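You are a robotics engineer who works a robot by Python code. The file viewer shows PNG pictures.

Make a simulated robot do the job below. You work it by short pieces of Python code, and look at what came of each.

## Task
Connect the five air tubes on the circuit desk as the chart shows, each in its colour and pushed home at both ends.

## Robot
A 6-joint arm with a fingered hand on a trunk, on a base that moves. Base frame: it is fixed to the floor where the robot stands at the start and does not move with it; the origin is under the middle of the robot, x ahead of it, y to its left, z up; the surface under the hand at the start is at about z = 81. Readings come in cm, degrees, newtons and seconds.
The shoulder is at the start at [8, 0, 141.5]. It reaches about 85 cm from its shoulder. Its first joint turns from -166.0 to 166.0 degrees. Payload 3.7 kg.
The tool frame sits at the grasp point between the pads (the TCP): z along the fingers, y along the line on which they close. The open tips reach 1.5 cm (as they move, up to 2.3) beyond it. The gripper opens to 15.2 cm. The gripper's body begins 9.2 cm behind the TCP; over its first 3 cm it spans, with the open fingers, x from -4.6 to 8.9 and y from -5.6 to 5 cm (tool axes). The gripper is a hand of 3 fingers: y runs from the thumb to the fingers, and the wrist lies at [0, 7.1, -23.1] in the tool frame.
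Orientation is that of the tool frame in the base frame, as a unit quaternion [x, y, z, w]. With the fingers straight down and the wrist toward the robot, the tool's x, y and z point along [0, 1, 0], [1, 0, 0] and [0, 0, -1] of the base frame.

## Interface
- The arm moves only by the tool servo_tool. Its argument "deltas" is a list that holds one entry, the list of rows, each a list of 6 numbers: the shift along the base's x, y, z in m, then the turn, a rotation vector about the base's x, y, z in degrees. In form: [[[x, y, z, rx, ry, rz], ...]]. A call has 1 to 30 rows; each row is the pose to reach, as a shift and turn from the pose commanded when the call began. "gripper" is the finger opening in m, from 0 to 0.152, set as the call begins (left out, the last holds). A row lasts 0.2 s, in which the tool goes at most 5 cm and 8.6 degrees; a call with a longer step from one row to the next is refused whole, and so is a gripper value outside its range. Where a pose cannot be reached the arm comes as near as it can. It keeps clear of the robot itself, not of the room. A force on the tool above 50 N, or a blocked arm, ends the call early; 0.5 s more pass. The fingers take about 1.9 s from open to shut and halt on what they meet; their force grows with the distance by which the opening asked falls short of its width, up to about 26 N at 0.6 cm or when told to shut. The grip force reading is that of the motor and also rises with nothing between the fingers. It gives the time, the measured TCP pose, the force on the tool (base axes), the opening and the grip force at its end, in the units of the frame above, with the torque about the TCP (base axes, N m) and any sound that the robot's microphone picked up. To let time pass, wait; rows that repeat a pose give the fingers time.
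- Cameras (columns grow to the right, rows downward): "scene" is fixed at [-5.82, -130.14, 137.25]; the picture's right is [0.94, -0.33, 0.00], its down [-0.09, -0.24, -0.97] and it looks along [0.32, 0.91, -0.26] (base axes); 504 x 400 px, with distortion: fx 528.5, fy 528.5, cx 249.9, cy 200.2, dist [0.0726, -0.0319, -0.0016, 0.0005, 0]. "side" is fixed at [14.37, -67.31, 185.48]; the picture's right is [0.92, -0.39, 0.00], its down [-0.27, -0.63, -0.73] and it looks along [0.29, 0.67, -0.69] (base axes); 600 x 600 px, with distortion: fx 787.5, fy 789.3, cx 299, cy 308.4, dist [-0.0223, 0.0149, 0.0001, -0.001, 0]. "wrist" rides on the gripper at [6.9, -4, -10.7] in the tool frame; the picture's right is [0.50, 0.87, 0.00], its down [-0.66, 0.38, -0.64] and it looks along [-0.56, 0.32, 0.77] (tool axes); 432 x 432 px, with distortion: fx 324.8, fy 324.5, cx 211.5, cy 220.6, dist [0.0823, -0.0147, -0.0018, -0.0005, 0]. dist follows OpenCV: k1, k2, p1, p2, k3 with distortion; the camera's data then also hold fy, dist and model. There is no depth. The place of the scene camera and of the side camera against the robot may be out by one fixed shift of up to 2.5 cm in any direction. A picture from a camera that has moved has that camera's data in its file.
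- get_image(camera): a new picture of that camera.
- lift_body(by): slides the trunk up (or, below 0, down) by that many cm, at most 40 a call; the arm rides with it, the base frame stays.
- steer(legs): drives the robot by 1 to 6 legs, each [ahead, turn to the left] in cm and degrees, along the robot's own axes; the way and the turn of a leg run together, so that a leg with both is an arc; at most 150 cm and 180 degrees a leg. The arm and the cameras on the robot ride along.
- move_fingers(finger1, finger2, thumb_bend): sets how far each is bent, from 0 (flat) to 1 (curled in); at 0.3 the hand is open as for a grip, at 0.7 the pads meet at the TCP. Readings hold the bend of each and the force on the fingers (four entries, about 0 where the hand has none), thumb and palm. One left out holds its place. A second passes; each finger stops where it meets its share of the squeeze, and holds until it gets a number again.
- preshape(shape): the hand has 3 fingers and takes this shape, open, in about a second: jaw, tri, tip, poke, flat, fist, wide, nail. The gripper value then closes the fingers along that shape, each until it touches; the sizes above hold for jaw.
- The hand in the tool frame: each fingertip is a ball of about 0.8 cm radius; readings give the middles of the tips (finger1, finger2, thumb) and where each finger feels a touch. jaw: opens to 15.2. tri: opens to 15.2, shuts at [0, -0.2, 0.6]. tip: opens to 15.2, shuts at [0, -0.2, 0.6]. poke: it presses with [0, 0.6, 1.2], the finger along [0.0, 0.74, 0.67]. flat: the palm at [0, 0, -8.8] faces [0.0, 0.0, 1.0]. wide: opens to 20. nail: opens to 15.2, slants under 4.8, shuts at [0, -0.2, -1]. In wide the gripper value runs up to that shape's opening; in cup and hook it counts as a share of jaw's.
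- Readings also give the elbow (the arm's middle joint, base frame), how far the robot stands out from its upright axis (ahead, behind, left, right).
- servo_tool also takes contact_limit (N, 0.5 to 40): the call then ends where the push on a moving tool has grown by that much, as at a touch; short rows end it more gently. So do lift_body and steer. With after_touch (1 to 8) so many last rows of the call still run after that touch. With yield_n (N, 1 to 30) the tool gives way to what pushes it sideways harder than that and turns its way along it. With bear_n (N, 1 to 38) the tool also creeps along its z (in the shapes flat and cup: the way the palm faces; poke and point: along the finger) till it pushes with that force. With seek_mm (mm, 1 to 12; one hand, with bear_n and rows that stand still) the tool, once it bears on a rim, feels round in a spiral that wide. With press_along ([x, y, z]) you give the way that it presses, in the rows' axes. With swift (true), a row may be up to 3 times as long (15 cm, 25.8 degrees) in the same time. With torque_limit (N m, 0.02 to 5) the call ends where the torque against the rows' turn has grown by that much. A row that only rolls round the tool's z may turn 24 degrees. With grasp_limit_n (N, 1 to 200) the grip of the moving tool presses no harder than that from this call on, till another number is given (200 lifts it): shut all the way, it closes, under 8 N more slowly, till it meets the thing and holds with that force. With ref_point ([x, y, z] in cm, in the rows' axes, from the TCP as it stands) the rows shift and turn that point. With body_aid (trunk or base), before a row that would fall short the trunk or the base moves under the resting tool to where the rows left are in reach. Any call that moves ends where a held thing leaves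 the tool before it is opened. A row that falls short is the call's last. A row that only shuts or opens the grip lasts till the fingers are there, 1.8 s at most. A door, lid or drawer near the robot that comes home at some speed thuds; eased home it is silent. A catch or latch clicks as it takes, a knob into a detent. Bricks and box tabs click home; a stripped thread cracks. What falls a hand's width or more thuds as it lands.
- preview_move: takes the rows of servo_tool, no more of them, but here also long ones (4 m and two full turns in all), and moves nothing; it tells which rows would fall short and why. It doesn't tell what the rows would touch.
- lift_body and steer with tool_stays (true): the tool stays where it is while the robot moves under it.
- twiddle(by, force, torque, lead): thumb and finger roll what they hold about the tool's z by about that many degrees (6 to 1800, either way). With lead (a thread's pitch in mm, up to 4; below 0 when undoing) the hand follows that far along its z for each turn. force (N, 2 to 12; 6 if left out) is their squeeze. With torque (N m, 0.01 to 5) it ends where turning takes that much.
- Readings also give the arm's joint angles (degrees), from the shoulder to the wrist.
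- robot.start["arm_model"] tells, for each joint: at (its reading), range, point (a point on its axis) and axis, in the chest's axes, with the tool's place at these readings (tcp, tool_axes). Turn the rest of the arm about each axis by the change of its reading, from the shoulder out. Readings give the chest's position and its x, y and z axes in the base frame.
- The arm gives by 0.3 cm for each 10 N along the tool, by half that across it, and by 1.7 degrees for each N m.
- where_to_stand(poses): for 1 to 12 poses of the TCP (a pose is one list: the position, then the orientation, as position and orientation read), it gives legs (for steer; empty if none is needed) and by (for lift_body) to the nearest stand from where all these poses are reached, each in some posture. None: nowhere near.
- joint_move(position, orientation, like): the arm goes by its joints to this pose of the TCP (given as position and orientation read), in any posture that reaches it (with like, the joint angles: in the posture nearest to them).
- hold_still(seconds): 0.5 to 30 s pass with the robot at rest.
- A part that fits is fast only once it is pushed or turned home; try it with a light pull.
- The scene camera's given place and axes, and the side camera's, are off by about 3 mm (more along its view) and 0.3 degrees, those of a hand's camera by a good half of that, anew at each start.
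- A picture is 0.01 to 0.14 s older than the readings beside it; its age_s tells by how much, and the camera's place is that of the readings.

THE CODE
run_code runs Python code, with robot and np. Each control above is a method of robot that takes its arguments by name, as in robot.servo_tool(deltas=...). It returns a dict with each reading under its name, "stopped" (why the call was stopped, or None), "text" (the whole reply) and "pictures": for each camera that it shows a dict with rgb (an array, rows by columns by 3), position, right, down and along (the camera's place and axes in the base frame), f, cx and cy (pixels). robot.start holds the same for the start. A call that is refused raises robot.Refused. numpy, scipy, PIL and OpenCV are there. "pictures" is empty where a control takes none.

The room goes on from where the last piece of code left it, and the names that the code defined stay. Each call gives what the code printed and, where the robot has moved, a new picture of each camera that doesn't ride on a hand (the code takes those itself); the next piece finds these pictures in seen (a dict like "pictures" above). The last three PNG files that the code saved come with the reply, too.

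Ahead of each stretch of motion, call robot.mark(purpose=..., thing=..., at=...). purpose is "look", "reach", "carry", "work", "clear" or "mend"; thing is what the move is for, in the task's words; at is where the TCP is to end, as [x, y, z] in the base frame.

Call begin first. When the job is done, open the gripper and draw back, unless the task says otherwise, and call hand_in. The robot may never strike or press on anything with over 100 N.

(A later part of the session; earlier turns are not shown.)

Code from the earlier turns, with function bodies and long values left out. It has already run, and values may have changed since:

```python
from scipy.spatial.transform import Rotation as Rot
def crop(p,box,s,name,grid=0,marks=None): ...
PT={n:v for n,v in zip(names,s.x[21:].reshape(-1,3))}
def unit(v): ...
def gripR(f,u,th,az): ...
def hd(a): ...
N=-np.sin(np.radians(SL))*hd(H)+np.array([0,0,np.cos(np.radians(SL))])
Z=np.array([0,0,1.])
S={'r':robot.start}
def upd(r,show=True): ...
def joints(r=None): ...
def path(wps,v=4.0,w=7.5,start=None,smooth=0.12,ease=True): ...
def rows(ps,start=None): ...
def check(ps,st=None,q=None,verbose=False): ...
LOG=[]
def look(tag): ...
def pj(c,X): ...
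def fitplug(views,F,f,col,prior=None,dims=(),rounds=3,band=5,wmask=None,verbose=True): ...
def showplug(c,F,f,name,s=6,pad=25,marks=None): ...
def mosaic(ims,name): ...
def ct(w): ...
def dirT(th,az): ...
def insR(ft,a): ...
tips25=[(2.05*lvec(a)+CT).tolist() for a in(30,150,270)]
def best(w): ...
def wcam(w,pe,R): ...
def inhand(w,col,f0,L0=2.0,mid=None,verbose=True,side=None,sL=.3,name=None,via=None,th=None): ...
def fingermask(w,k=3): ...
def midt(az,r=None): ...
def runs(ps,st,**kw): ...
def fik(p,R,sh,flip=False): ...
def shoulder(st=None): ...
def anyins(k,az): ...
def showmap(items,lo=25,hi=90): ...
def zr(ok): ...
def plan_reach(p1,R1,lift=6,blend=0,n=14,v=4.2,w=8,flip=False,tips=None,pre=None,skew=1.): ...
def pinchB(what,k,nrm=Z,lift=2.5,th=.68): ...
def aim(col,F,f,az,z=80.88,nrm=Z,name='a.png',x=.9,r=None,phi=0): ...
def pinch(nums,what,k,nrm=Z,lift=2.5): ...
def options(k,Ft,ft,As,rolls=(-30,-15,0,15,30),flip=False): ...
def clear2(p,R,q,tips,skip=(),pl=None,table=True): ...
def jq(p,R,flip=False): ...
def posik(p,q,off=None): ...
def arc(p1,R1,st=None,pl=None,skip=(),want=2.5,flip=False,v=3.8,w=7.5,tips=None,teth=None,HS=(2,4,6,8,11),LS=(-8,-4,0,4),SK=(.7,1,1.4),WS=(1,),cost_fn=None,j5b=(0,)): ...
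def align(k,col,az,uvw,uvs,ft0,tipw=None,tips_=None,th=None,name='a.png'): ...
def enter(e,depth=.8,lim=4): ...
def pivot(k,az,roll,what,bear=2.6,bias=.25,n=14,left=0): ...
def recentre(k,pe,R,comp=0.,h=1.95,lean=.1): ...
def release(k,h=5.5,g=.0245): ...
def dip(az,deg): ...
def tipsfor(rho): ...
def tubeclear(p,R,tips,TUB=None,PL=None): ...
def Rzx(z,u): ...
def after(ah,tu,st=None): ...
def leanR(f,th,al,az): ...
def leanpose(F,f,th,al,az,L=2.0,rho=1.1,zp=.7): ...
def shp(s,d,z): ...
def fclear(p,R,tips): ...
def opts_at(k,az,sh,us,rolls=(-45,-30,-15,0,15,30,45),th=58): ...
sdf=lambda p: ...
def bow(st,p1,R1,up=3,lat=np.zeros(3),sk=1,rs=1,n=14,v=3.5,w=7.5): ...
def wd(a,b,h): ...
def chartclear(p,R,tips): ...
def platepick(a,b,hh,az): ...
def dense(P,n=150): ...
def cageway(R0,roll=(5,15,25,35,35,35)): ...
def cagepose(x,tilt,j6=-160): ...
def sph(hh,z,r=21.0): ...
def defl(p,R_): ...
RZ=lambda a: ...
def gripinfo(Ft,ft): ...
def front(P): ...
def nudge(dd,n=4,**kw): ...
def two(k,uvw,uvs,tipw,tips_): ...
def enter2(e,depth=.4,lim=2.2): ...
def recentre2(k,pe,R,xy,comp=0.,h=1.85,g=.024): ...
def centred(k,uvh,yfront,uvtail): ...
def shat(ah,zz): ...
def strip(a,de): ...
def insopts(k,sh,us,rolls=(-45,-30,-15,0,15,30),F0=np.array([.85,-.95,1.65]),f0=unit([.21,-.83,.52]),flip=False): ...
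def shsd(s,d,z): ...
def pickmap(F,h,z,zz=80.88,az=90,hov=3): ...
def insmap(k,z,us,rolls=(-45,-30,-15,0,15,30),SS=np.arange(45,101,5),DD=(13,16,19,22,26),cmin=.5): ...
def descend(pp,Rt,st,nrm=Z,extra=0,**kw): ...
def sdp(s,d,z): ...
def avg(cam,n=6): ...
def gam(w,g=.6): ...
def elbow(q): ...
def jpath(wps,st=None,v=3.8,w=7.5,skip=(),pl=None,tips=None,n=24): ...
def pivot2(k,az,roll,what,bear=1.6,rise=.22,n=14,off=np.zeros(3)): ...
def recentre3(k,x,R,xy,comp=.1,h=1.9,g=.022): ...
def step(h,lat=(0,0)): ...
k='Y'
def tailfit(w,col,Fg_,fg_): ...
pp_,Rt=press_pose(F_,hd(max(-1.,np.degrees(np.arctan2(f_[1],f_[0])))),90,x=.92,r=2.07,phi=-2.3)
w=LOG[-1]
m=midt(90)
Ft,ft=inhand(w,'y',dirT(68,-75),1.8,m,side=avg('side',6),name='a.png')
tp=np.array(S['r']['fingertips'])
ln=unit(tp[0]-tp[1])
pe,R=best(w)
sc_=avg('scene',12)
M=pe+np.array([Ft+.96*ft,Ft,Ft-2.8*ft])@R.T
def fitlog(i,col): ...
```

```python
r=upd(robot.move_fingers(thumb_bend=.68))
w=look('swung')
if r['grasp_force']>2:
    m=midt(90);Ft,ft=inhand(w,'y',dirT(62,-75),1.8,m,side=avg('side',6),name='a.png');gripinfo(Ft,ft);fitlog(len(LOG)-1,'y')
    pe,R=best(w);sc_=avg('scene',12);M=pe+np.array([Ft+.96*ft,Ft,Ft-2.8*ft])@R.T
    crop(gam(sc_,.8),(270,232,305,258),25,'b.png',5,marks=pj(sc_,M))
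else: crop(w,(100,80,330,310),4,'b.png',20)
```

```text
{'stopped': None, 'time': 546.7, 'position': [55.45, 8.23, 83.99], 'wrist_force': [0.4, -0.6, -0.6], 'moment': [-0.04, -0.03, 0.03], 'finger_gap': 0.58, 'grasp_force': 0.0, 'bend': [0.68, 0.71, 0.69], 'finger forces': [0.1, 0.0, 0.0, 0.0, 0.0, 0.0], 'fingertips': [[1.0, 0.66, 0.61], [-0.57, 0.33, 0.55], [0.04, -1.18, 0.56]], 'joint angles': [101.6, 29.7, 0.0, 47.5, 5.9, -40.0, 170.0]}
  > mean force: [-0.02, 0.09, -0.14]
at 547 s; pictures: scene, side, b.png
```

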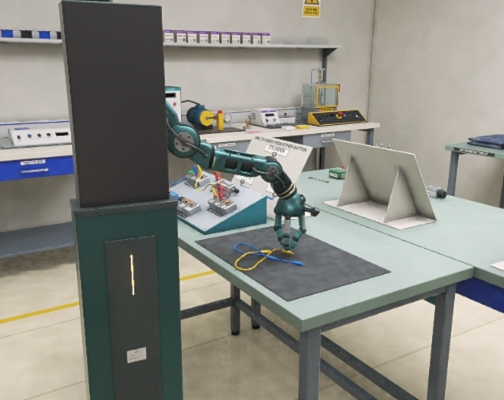

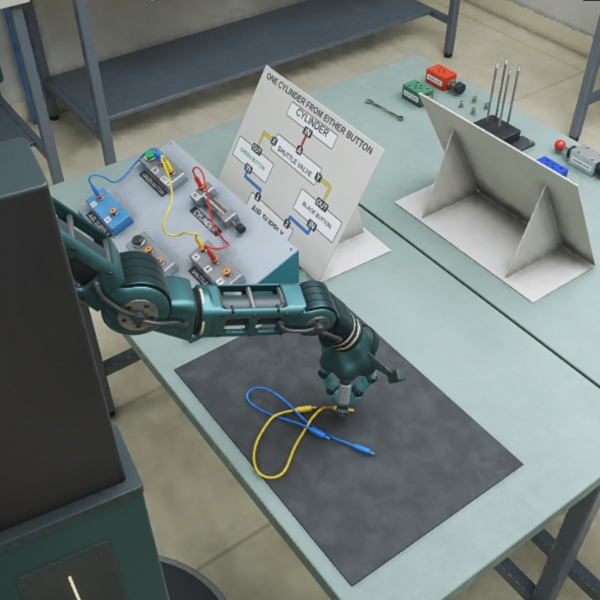

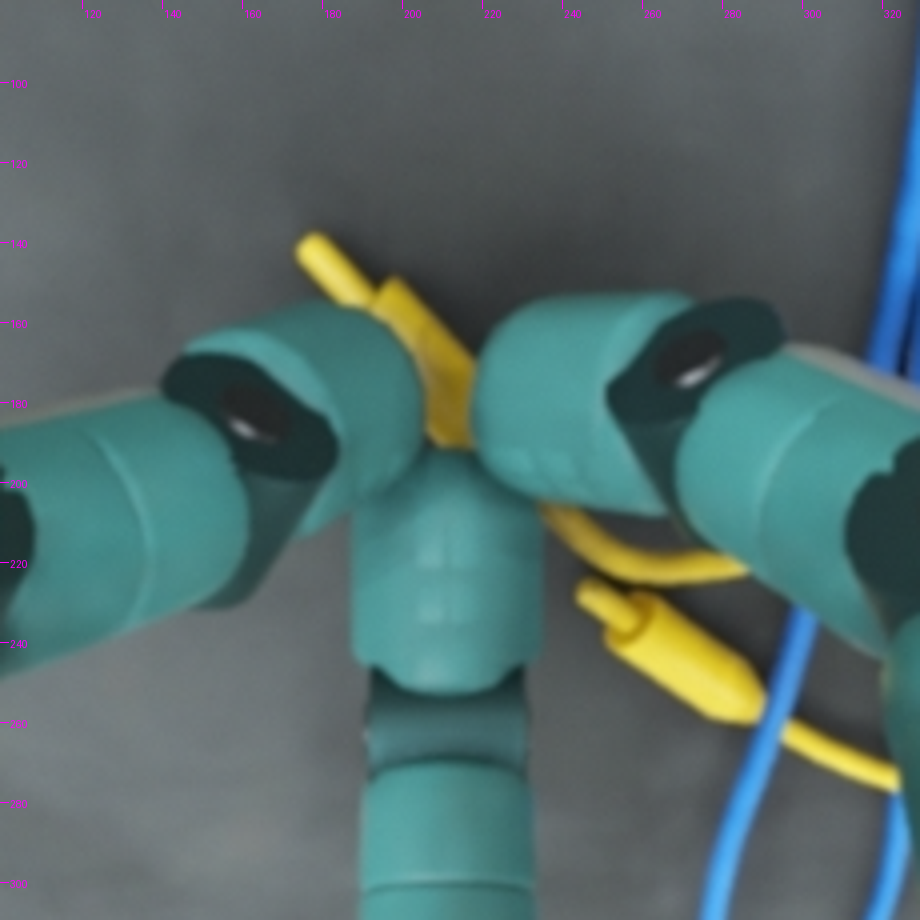

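```python
robot.mark(purpose='mend',thing='second yellow tube, first plug',at=pp_.tolist())
r=upd(robot.move_fingers(finger1=.64,finger2=.64,thumb_bend=.672))
w=look('hover');pe,R=best(w);c=wcam(w,pe,R);sd_=avg('side',8);sc_=avg('scene',16)
Fg_=np.array([56.6,7.9,80.88])
for pit in (0,8,16):
    f0=unit(hd(-10)*np.cos(np.radians(pit))-Z*np.sin(np.radians(pit)))
    Fx,fx_=fitplug([c],Fg_,f0,'y',lambda F1,f1:np.r_[[((F1-Fg_)[2])/.03]*20,[(f1-f0)[2]/.005]*20],wmask=[fingermask(w)],verbose=True)
    M=np.array([Fx+.96*fx_,Fx,Fx-2.8*fx_]);print(pj(sc_,M).round(1).tolist(),pj(sd_,M).round(1).tolist())
    if pit==8: im=showplug(c,Fx,fx_,None,6,25)
mosaic([im,crop(gam(sc_,.8),(266,238,300,262),26,None,2)],'a.png');crop(gam(sd_,.8),(240,380,380,490),8,'b.png',10)
```

```text
{'stopped': None, 'time': 547.6, 'position': [55.45, 8.23, 83.98], 'wrist_force': [0.4, 0.2, 1.4], 'moment': [-0.02, -0.01, 0.03], 'finger_gap': 1.37, 'grasp_force': 0.1, 'bend': [0.64, 0.64, 0.67], 'finger forces': [0.1, 0.1, 0.1, 0.0, 0.1, 0.0], 'fingertips': [[1.71, 0.99, 0.59], [-1.69, 0.95, 0.61], [-0.02, -1.3, 0.62]], 'joint angles': [101.6, 29.7, 0.0, 47.5, 5.9, -40.0, 170.0]}
  > mean force: [0.0, -0.23, 0.05]
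F [56.39  8.24 80.89] f [ 92.01 -39.17  -0.15] head -23.1 rms 0.83 {}
[[292.8, 252.4], [289.6, 252.3], [280.4, 252.0]] [[353.0, 409.1], [347.5, 409.1], [331.2, 409.1]]
F [56.43  8.22 80.89] f [ 92.82 -34.47 -14.01] head -20.4 rms 0.67 {}
[[292.9, 252.8], [289.7, 252.3], [280.7, 251.0]] [[353.2, 409.4], [347.7, 409.1], [331.7, 408.3]]
F [56.46  8.22 80.89] f [ 91.66 -28.93 -27.61] head -17.5 rms 0.57 {}
[[292.8, 253.1], [289.8, 252.3], [281.1, 250.0]] [[353.1, 409.7], [347.9, 409.1], [332.5, 407.4]]
at 548 s; pictures: scene, side, a.png, b.png
```

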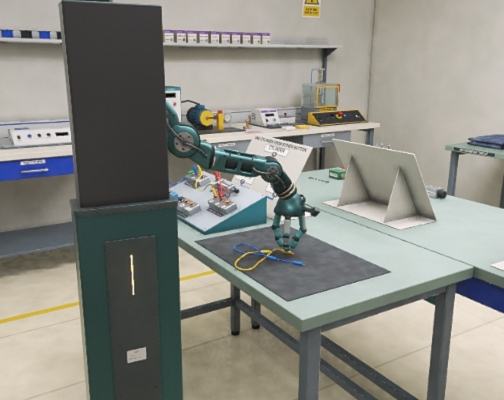

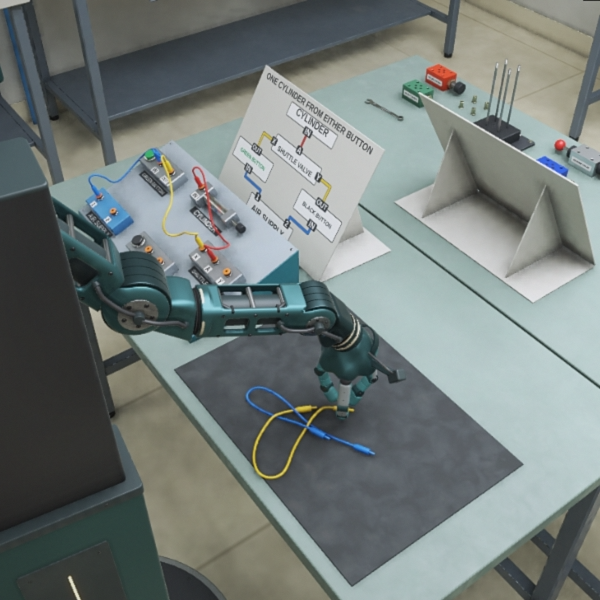

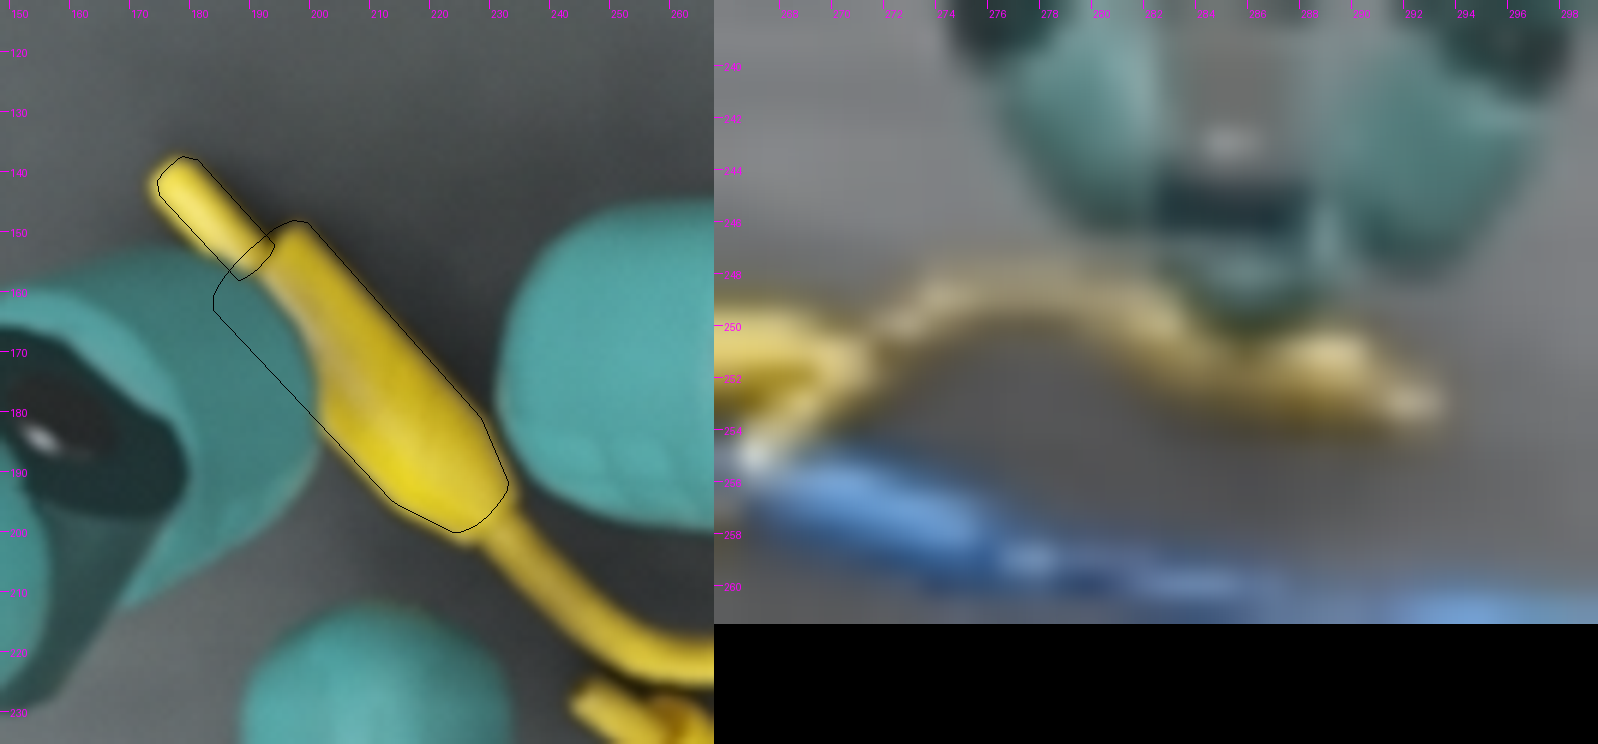

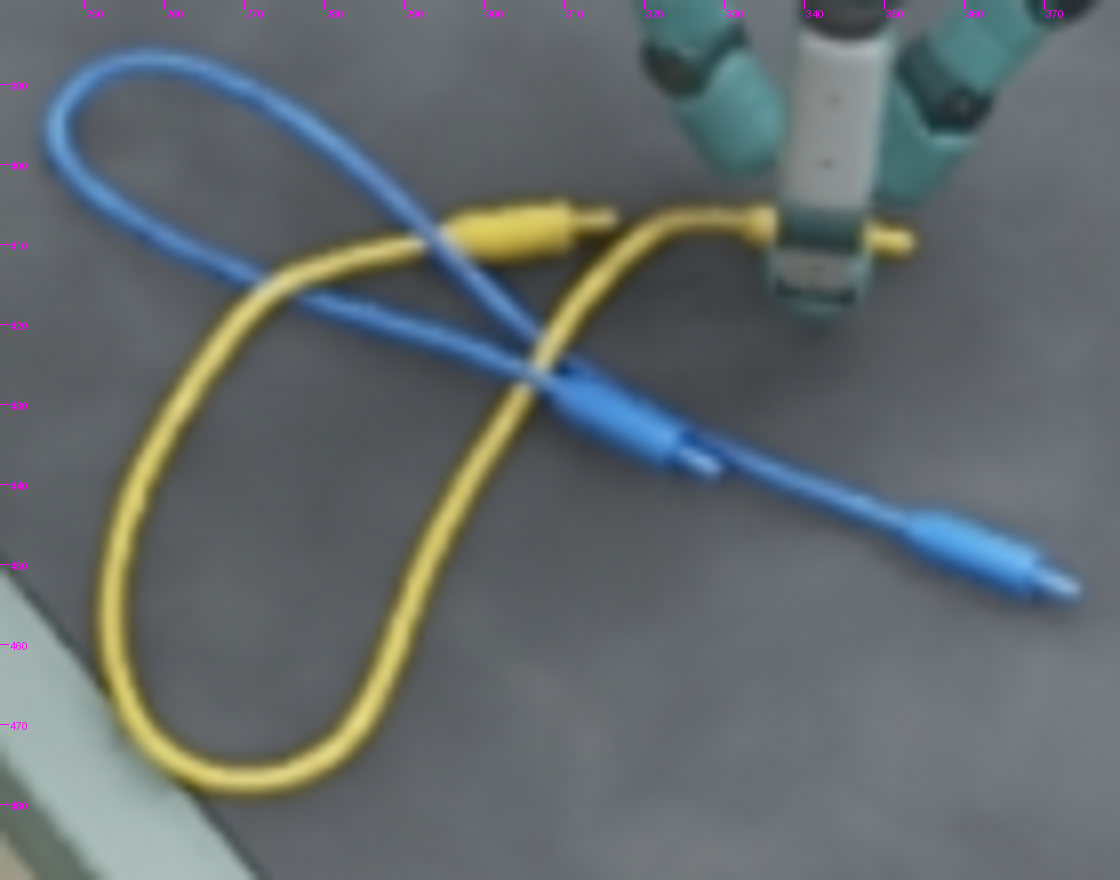

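```python
f0=unit(hd(-17)*np.cos(np.radians(17.5))-Z*np.sin(np.radians(17.5)))
Fx,fx_=fitplug([c],Fg_,f0,'y',lambda F1,f1:np.r_[[((F1-Fg_)[2])/.03]*20,[(f1-f0)[2]/.005]*20],wmask=[fingermask(w)],verbose=True)
PTl=np.array([.12,.58,.70])
def pitched(Fx,fx_,h,phi,L=1.78,dz=0.03,PTl=PTl):
    R_=gripR(hd(h),Z,90-phi,90);p=Fx-L*fx_+dz*Z-R_@PTl;return p,R_
for h in (3,0,-3,-6):
  for phi in (14,18,22):
    p,R_=pitched(Fx,fx_,h,phi);Ft_,ft_=R_.T@(Fx-p),R_.T@fx_;d=np.array([0,-1.3,.62])-Ft_;lat=d-(d@ft_)*ft_
    print(h,phi,fik(p,R_,shoulder()[None])[0].round(),fik(p+2*Z,R_,shoulder()[None])[0].round(),'th %.0f az %.0f'%(np.degrees(np.arccos(ft_[2])),np.degrees(np.arctan2(ft_[1],ft_[0]))),'thumb ahead %.2f lat %.2f'%(d@ft_,np.linalg.norm(lat)),'z',[round((p+R_@t)[2],2) for t in np.array(tips25[:2])])
print(joints())
```

```text
F [56.47  8.21 80.89] f [ 91.24 -27.72 -30.11] head -16.9 rms 0.56 {}
3 14 [  9.  17.  58.  24. -24. 151.] [  9.  16.  65.  20. -29. 155.] th 59 az -68 thumb ahead -0.37 lat 1.26 z [np.float64(81.43), np.float64(81.43)]
3 18 [  9.  15.  60.  32. -20. 143.] [  9.  13.  67.  26. -25. 150.] th 56 az -67 thumb ahead -0.44 lat 1.35 z [np.float64(81.39), np.float64(81.39)]
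3 22 [ 10.  13.  60.  44. -17. 131.] [ 10.  11.  67.  34. -21. 142.] th 52 az -66 thumb ahead -0.53 lat 1.43 z [np.float64(81.36), np.float64(81.36)]
0 14 [  8.  17.  59.  17. -23. 160.] [  8.  16.  66.  14. -28. 163.] th 59 az -71 thumb ahead -0.34 lat 1.23 z [np.float64(81.43), np.float64(81.43)]
0 18 [  8.  15.  60.  23. -19. 154.] [  8.  13.  67.  18. -24. 159.] th 55 az -70 thumb ahead -0.41 lat 1.31 z [np.float64(81.39), np.float64(81.39)]
0 22 [  9.  13.  61.  33. -14. 144.] [  9.  11.  68.  24. -19. 153.] th 52 az -69 thumb ahead -0.49 lat 1.40 z [np.float64(81.36), np.float64(81.36)]
-3 14 [  7.  17.  59.   9. -22. 170.] [  7.  16.  66.   7. -28. 171.] th 59 az -74 thumb ahead -0.31 lat 1.19 z [np.float64(81.43), np.float64(81.43)]
-3 18 [  7.  15.  60.  12. -18. 166.] [  7.  13.  67.   9. -23. 169.] th 55 az -74 thumb ahead -0.38 lat 1.28 z [np.float64(81.39), np.float64(81.39)]
-3 22 [  7.  13.  61.  18. -12. 160.] [  7.  11.  68.  13. -18. 166.] th 51 az -73 thumb ahead -0.47 lat 1.37 z [np.float64(81.36), np.float64(81.36)]
-6 14 [  6.  17.  59.   0. -22. 180.] [  6.  15.  66.   0. -27. 180.] th 59 az -78 thumb ahead -0.28 lat 1.16 z [np.float64(81.43), np.float64(81.43)]
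-6 18 [  6.  15.  61.   0. -17. 180.] [  6.  13.  67.   0. -22. 180.] th 55 az -77 thumb ahead -0.36 lat 1.25 z [np.float64(81.39), np.float64(81.39)]
-6 22 [  6.  13.  61.   0. -12. 180.] [  6.  11.  68.   0. -17. 180.] th 51 az -77 thumb ahead -0.44 lat 1.35 z [np.float64(81.36), np.float64(81.36)]
[101.6  29.7  47.5   5.9 -40.  170. ]
at 548 s; pictures: none, as the robot has not moved
```

```python
pq,Rq=pitched(Fx,fx_,-3,20)
ps=path([(pq+1.0*Z,Rq)],v=1.5,w=5,start=(pe,R));check(ps)
robot.mark(purpose='mend',thing='second yellow tube, first plug',at=pq.tolist())
r=upd(robot.servo_tool(deltas=[rows(ps,(pe,R))]))
w=look('hover pitched');pe,R=best(w);c=wcam(w,pe,R)
Fx2,fx2=fitplug([c],Fx,fx_,'y',lambda F1,f1:np.r_[[((F1-Fg_)[2])/.03]*20,[(f1-f0)[2]/.005]*20],wmask=[fingermask(w)],verbose=True)
pq,Rq=pitched(Fx2,fx2,-3,20);print('shift',pq-pe,'turn',np.degrees(Rot.from_matrix(Rq@R.T).as_rotvec()))
sc_=avg('scene',16);M=np.array([Fx2+.96*fx2,Fx2,Fx2-2.8*fx2])
mosaic([showplug(c,Fx2,fx2,None,6,25),crop(gam(sc_,.8),(266,238,300,262),26,None,2,marks=pj(sc_,M))],'a.png')
```

```text
rows 7 worst 0.0 maxstep 5.0 min [102.  13.  48.   6. -40. 166.] max [102.  30.  65.  12. -18. 170.] end [102.  13.  65.  12. -18. 166.]
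{'stopped': None, 'time': 549.4, 'position': [55.28, 8.68, 83.44], 'wrist_force': [0.1, 0.8, 1.1], 'moment': [-0.02, -0.01, 0.0], 'finger_gap': 1.37, 'grasp_force': 0.1, 'bend': [0.64, 0.64, 0.67], 'finger forces': [0.0, 0.0, 0.1, 0.1, 0.0, 0.1], 'fingertips': [[1.71, 0.99, 0.59], [-1.69, 0.95, 0.61], [0.01, -1.42, 0.71]], 'joint angles': [101.8, 13.0, 0.0, 64.0, 13.0, -17.4, 165.5]}
  > joints allow a turn about the tool's z of: [0.0, 0.0]
F [56.6   8.16 80.89] f [ 90.86 -28.95 -30.11] head -17.7 rms 0.57 {}
shift [ 0.09  0.09 -1.04] turn [-0.08 -0.01  0.04]
at 549 s; pictures: scene, side, a.png
```

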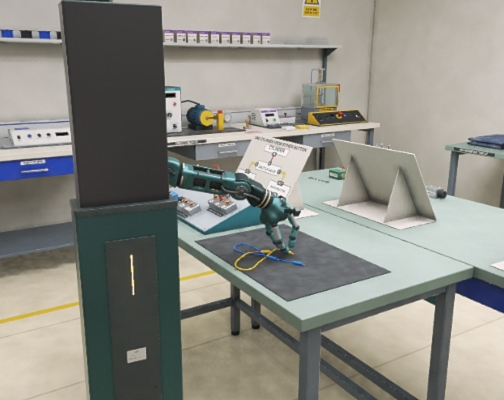

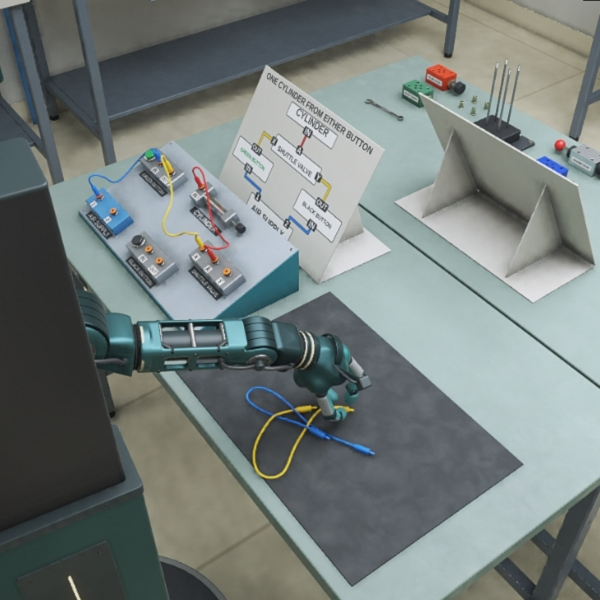

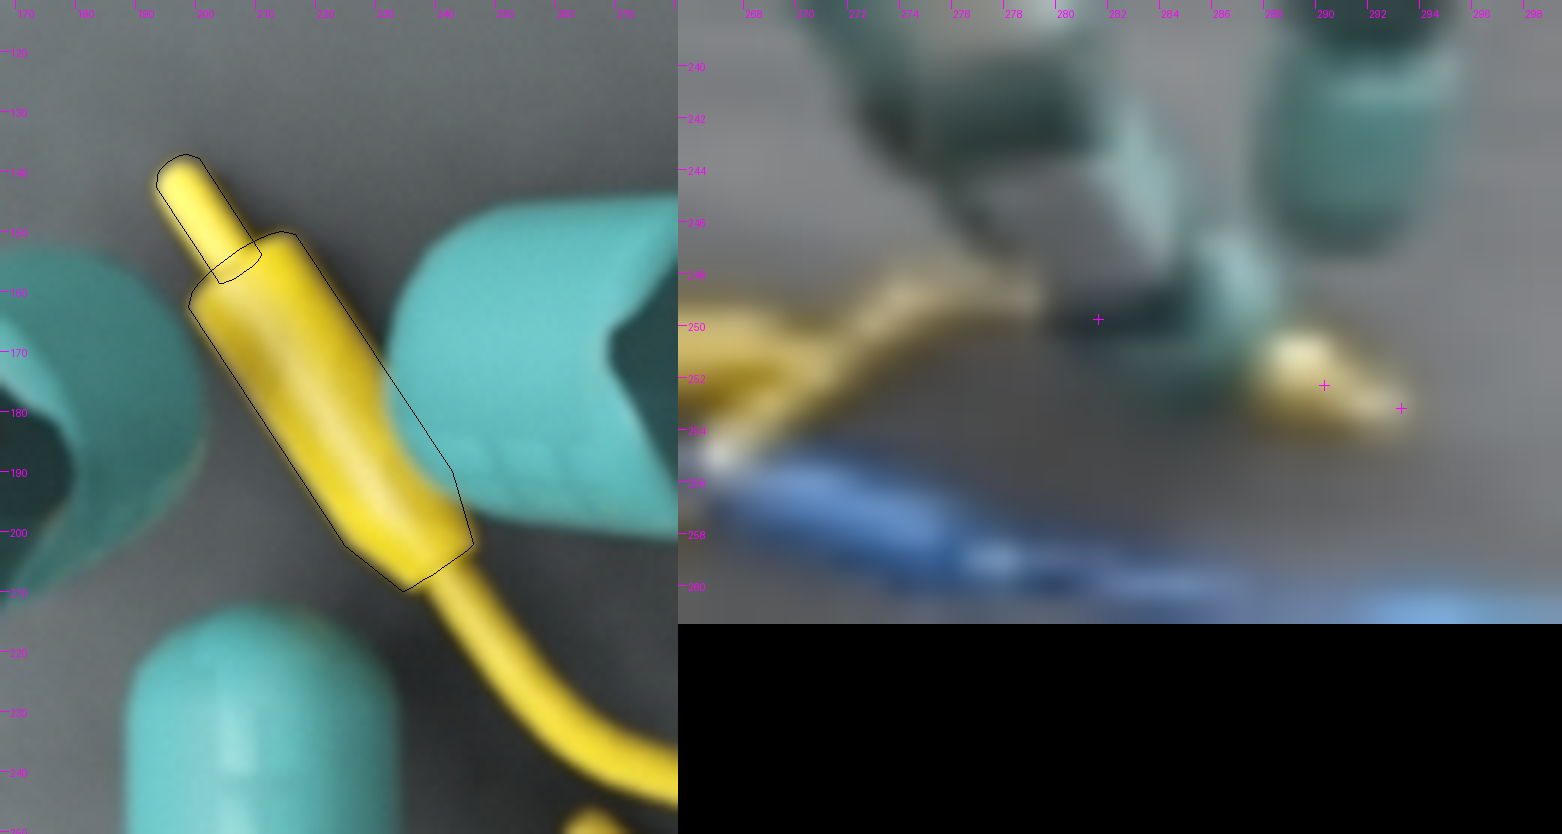

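```python
d=pq+.03*Z-pe
r=upd(robot.servo_tool(deltas=[[[*(np.r_[d[:2]*min(1,1.6*t),d[2]*t]/100).tolist(),0,0,0] for t in (.3,.7,.93,1)]]))
w=look('flanked');pe,R=best(w);c=wcam(w,pe,R)
Fx3,fx3=fitplug([c],Fx2,fx2,'y',lambda F1,f1:np.r_[[((F1-Fg_)[2])/.03]*20,[(f1-f0)[2]/.005]*20],wmask=[fingermask(w)],verbose=True)
print('P in tool',R.T@(Fx3-1.78*fx3-pe),[np.round(pe+R@t,2) for t in np.array(r['fingertips'])]);showplug(c,Fx3,fx3,'a.png',6,25)
```

```text
{'stopped': None, 'time': 550.4, 'position': [55.12, 8.7, 82.38], 'wrist_force': [-0.5, 0.5, 0.2], 'moment': [0.03, 0.0, 0.03], 'finger_gap': 1.37, 'grasp_force': 0.0, 'bend': [0.64, 0.64, 0.67], 'finger forces': [0.1, 0.0, 0.1, 0.1, 0.0, 0.1], 'fingertips': [[1.71, 0.99, 0.59], [-1.69, 0.95, 0.61], [0.01, -1.42, 0.71]], 'joint angles': [101.6, 14.0, 0.0, 60.1, 14.7, -14.6, 163.6]}
  > joints allow a turn about the tool's z of: [0.0, 0.0]
F [56.46  8.13 80.89] f [ 91.13 -28.07 -30.11] head -17.1 rms 0.59 {}
P in tool [0.19 0.56 0.64] [array([54.35,  7.13, 81.33]), array([54.57, 10.52, 81.32]), array([56.74,  8.71, 82.04])]
at 550 s; pictures: scene, side, a.png
```

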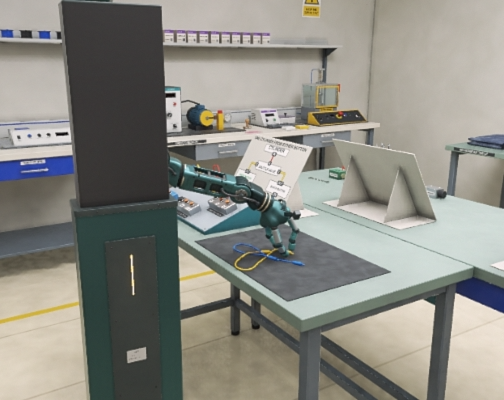

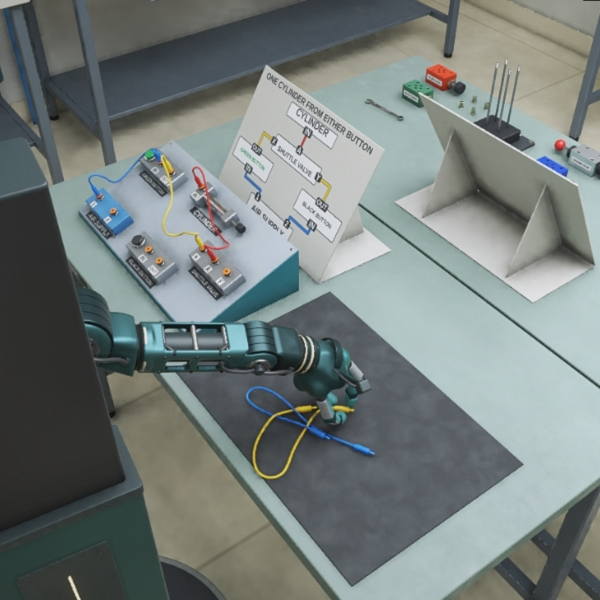

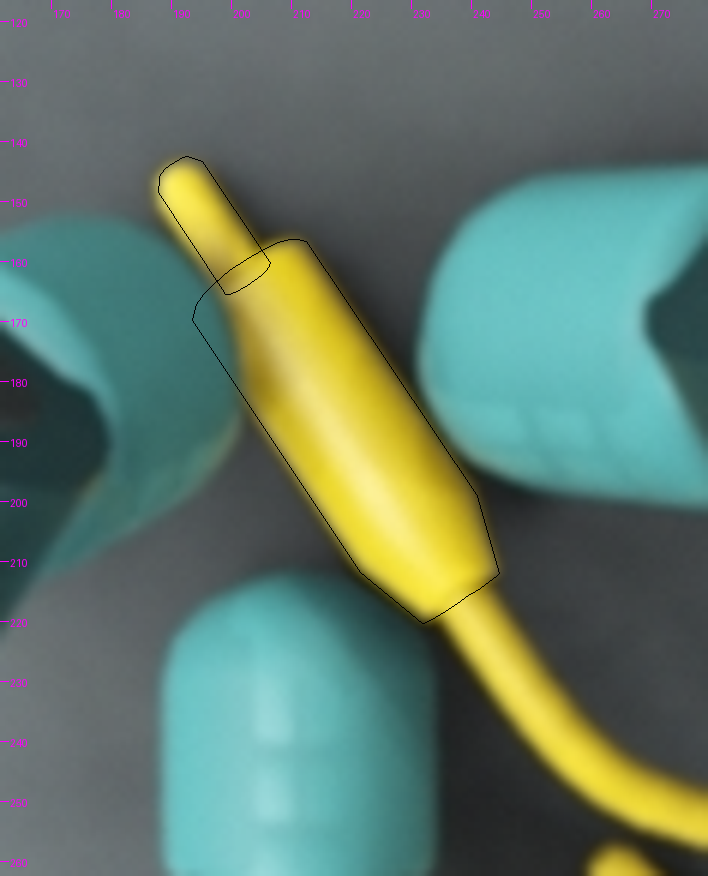

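```python
r=pinch(dict(finger1=.692,finger2=.704),'second yellow tube, first plug, to SHUTTLE Y',k,lift=1.7)
if r['grasp_force']>2:
    w=LOG[-1];m=midt(90);Ft,ft=inhand(w,'y',dirT(53,-80),1.8,m,side=avg('side',6),name='a.png');gripinfo(Ft,ft);fitlog(len(LOG)-1,'y')
```

```text
{'stopped': None, 'time': 551.5, 'position': [55.13, 8.71, 82.42], 'wrist_force': [0.2, 0.3, 0.6], 'moment': [-0.01, -0.01, -0.01], 'finger_gap': 0.79, 'grasp_force': 8.8, 'bend': [0.67, 0.67, 0.67], 'finger forces': [8.3, 9.3, 0.0, 0.0, 0.1, 0.0], 'fingertips': [[1.1, 0.53, 0.66], [-1.02, 0.65, 0.89], [0.01, -1.45, 0.59]], 'joint angles': [101.6, 13.9, 0.0, 60.2, 14.7, -14.6, 163.6]}
  > mean force: [0.14, 0.02, 0.16]
  > touch: [[0.53, 0.62, 0.75], [-0.48, 0.77, 0.93], -]
{'stopped': None, 'time': 552.6, 'position': [55.27, 8.85, 83.99], 'wrist_force': [-0.4, 1.3, -0.1], 'moment': [0.01, -0.01, 0.0], 'finger_gap': 0.68, 'grasp_force': 7.8, 'bend': [0.68, 0.66, 0.67], 'finger forces': [7.7, 7.7, 0.1, 0.0, 0.2, 0.0], 'fingertips': [[1.02, 0.61, 0.57], [-1.14, 0.7, 0.92], [0.01, -1.45, 0.59]], 'joint angles': [101.5, 12.7, 0.0, 66.1, 11.0, -19.0, 167.5]}
  > touch: [[0.45, 0.65, 0.76], [-0.54, 0.7, 0.84], -]
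  > joints allow a turn about the tool's z of: [0.0, 0.0]
F [ 0.21 -1.    1.79] tip [ 0.35 -1.71  2.24] theta 58.2 az -79.1 L 1.96 off [0.06 0.04 0.05]
ahead of sleeve front -1.86 lateral 1.14
ahead of sleeve front -2.10 lateral 1.04
ahead of sleeve front -0.29 lateral 1.26
258 lifted xmid -0.09 F [ 0.13 -0.96  1.93] th 53 az -82 L 2.01 thumb [ 0.01 -1.45  0.59] ahead -0.43 lat 1.36 side 0.03
258 lifted xmid -0.09 F [ 0.13 -0.96  1.93] th 53 az -82 L 2.01 thumb [ 0.01 -1.45  0.59] ahead -0.43 lat 1.36 side 0.03
at 553 s; pictures: scene, side, b.png, a.png
```

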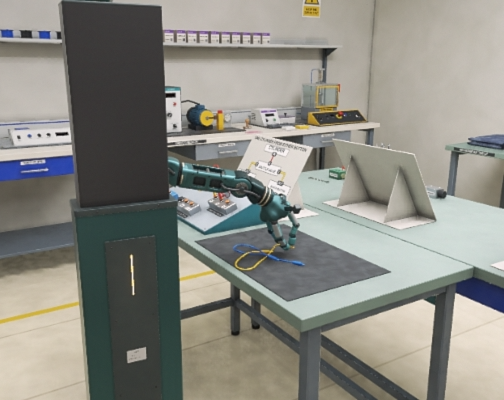

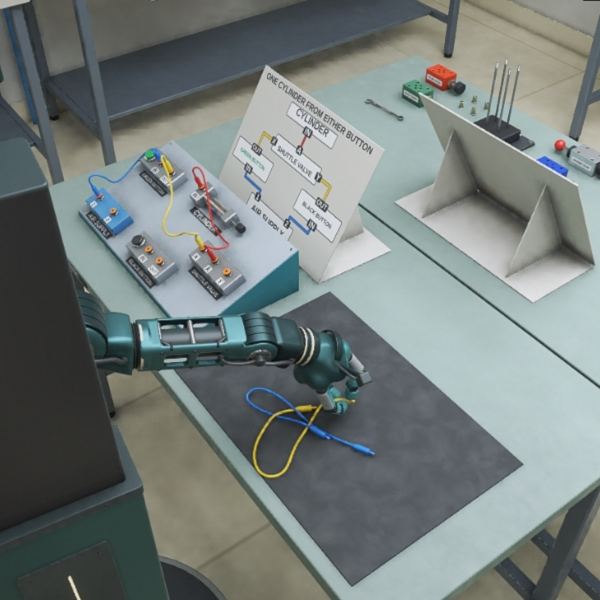

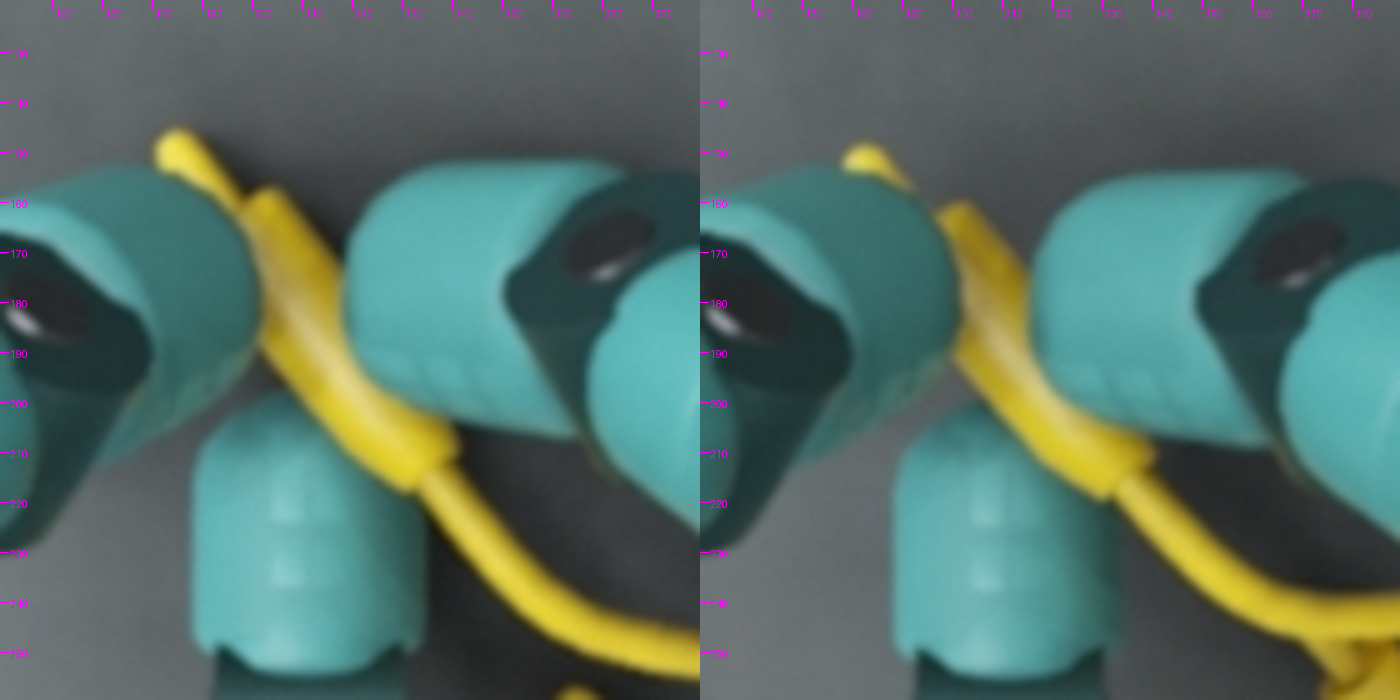

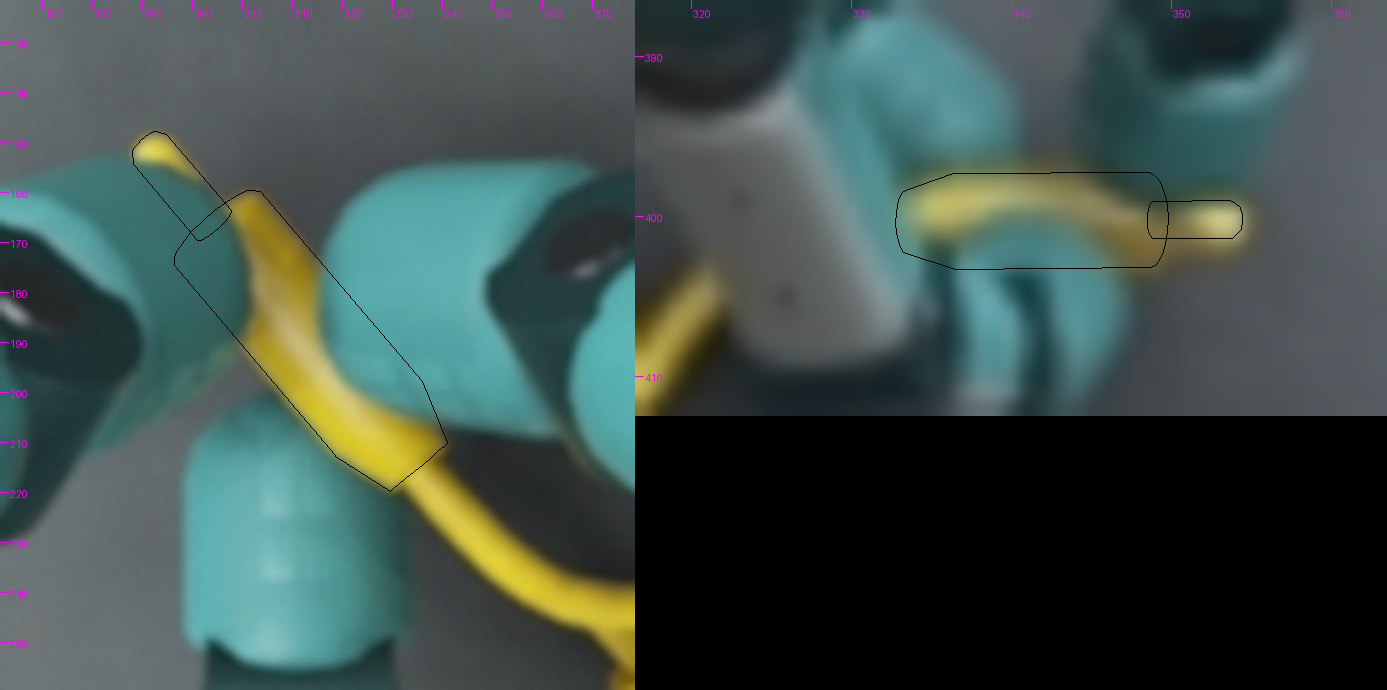

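```python
Ft=np.array([.17,-.98,1.86]);ft=dirT(55,-81);tipsP=S['r']['fingertips']
print(insopts('Y',shoulder(),range(165,226,15),F0=Ft,f0=ft))
Ri=insR(ft,182);ph=PT[k]+1.3*N-Ri@(Ft+.96*ft);print(ph,jq(ph,Ri).round(),jq(*best(LOG[-1])).round())
wps=[(np.array([54.5,2.5,90.]),(5,-32,160)),(np.array([53,0,100.]),(0,-50,150)),(np.array([51.5,5,111.]),(0,-65,135)),(np.array([50,12,118.]),(0,-72,120))]
ps,st_=jpath(wps,v=3.4,w=7,pl=(Ft,ft))
for p,R_ in ps[::2]: print(p.round(),'z',R_[:,2].round(2),'tail',(-R_@ft).round(2),jq(p,R_).round())
```

```text
['u165 j3=76 j6=60 r(-45, -15) c-0.4', 'u180 j3=82 j6=41 r(-45, -30) c0.3', 'u195 j3=87 j6=17 r(-45, -45) c1.0', 'u210 j3=89 j6=-9 r(30, 30) c1.1', 'u225 j3=89 j6=-37 r(15, 30) c1.1']
[44.17 40.74 93.13] [ 44.  -0.  88. -28. -64.  37.] [102.  12.  67.  11. -19. 167.]
[(2.6, 'table'), (3.6, 'table'), (4.8, 'table'), (5.9, 'table'), (7.2, 'table'), (8.6, 'table'), (10.1, 'table'), (11.7, 'table'), (13.3, 'table'), (15.0, 'table'), (16.7, 'table'), (18.4, 'table'), (20.1, 'table'), (21.7, 'table'), (23.4, 'table'), (24.9, 'table'), (26.4, 'table'), (27.8, 'table'), (29.2, 'table'), (30.0, 'table'), (30.0, 'table'), (30.0, 'table'), (30.1, 'table'), (30.1, 'table')]
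rows 15 worst 0.0 maxstep 7.0 min [ 87.   4.  66.  -0. -72. 120.] max [106.  13. 139.  11. -19. 168.] end [ 87.   4. 139.  -0. -72. 120.]
[55.  8. 85.] z [ 0.34 -0.04 -0.94] tail [-0.95  0.18  0.26] [102.  12.  69.  10. -21. 166.]
[55.  4. 88.] z [ 0.34 -0.17 -0.93] tail [-0.95  0.2   0.24] [105.  10.  79.   6. -29. 162.]
[54.  1. 94.] z [ 0.33 -0.3  -0.9 ] tail [-0.95  0.2   0.22] [106.   9.  91.   2. -40. 156.]
[ 53.   0. 100.] z [ 0.35 -0.4  -0.85] tail [-0.96  0.17  0.2 ] [105.   8. 104.   0. -50. 150.]
[ 52.   2. 106.] z [ 0.42 -0.45 -0.79] tail [-0.98  0.08  0.16] [102.   7. 117.  -0. -59. 142.]
[ 51.   5. 111.] z [ 0.52 -0.48 -0.71] tail [-0.99 -0.05  0.12] [ 97.   6. 127.  -0. -66. 134.]
[ 51.  10. 116.] z [ 0.63 -0.48 -0.61] tail [-0.97 -0.2   0.09] [ 90.   5. 136.  -0. -70. 125.]
[ 50.  12. 118.] z [ 0.69 -0.47 -0.55] tail [-0.96 -0.29  0.08] [ 87.   4. 139.   0. -72. 120.]
at 553 s; pictures: none, as the robot has not moved
```

```python
robot.mark(purpose='carry',thing='second yellow tube, first plug, to SHUTTLE Y (lifting it free of the blue tube)',at=ph.tolist())
r=runs(ps,st_)
w=look('lifted high');sd_=avg('side',4);sc_=avg('scene',4)
mosaic([crop(gam(sd_,.8),(200,180,460,500),3,None,20),crop(gam(sc_,.8),(200,100,340,300),4.8,None,20)],'a.png');crop(gam(w,.8),(0,0,432,432),2,'b.png',50)
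```

```text
{'stopped': None, 'time': 556.4, 'position': [50.09, 12.06, 117.99], 'wrist_force': [-0.3, 0.2, 0.1], 'moment': [-0.02, -0.02, 0.03], 'finger_gap': 0.66, 'grasp_force': 7.8, 'bend': [0.69, 0.66, 0.67], 'finger forces': [7.6, 8.0, 0.1, 0.1, 0.3, 0.1], 'fingertips': [[0.97, 0.45, 0.58], [-1.14, 0.7, 0.92], [0.01, -1.45, 0.59]], 'joint angles': [86.5, 4.5, 0.0, 138.6, -0.1, -71.5, 120.2]}
  > touch: [[0.39, 0.61, 0.79], [-0.58, 0.69, 0.78], -]
  > joints allow a turn about the tool's z of: [40.0, -50.0]
at 557 s; pictures: scene, side, a.png, b.png
```

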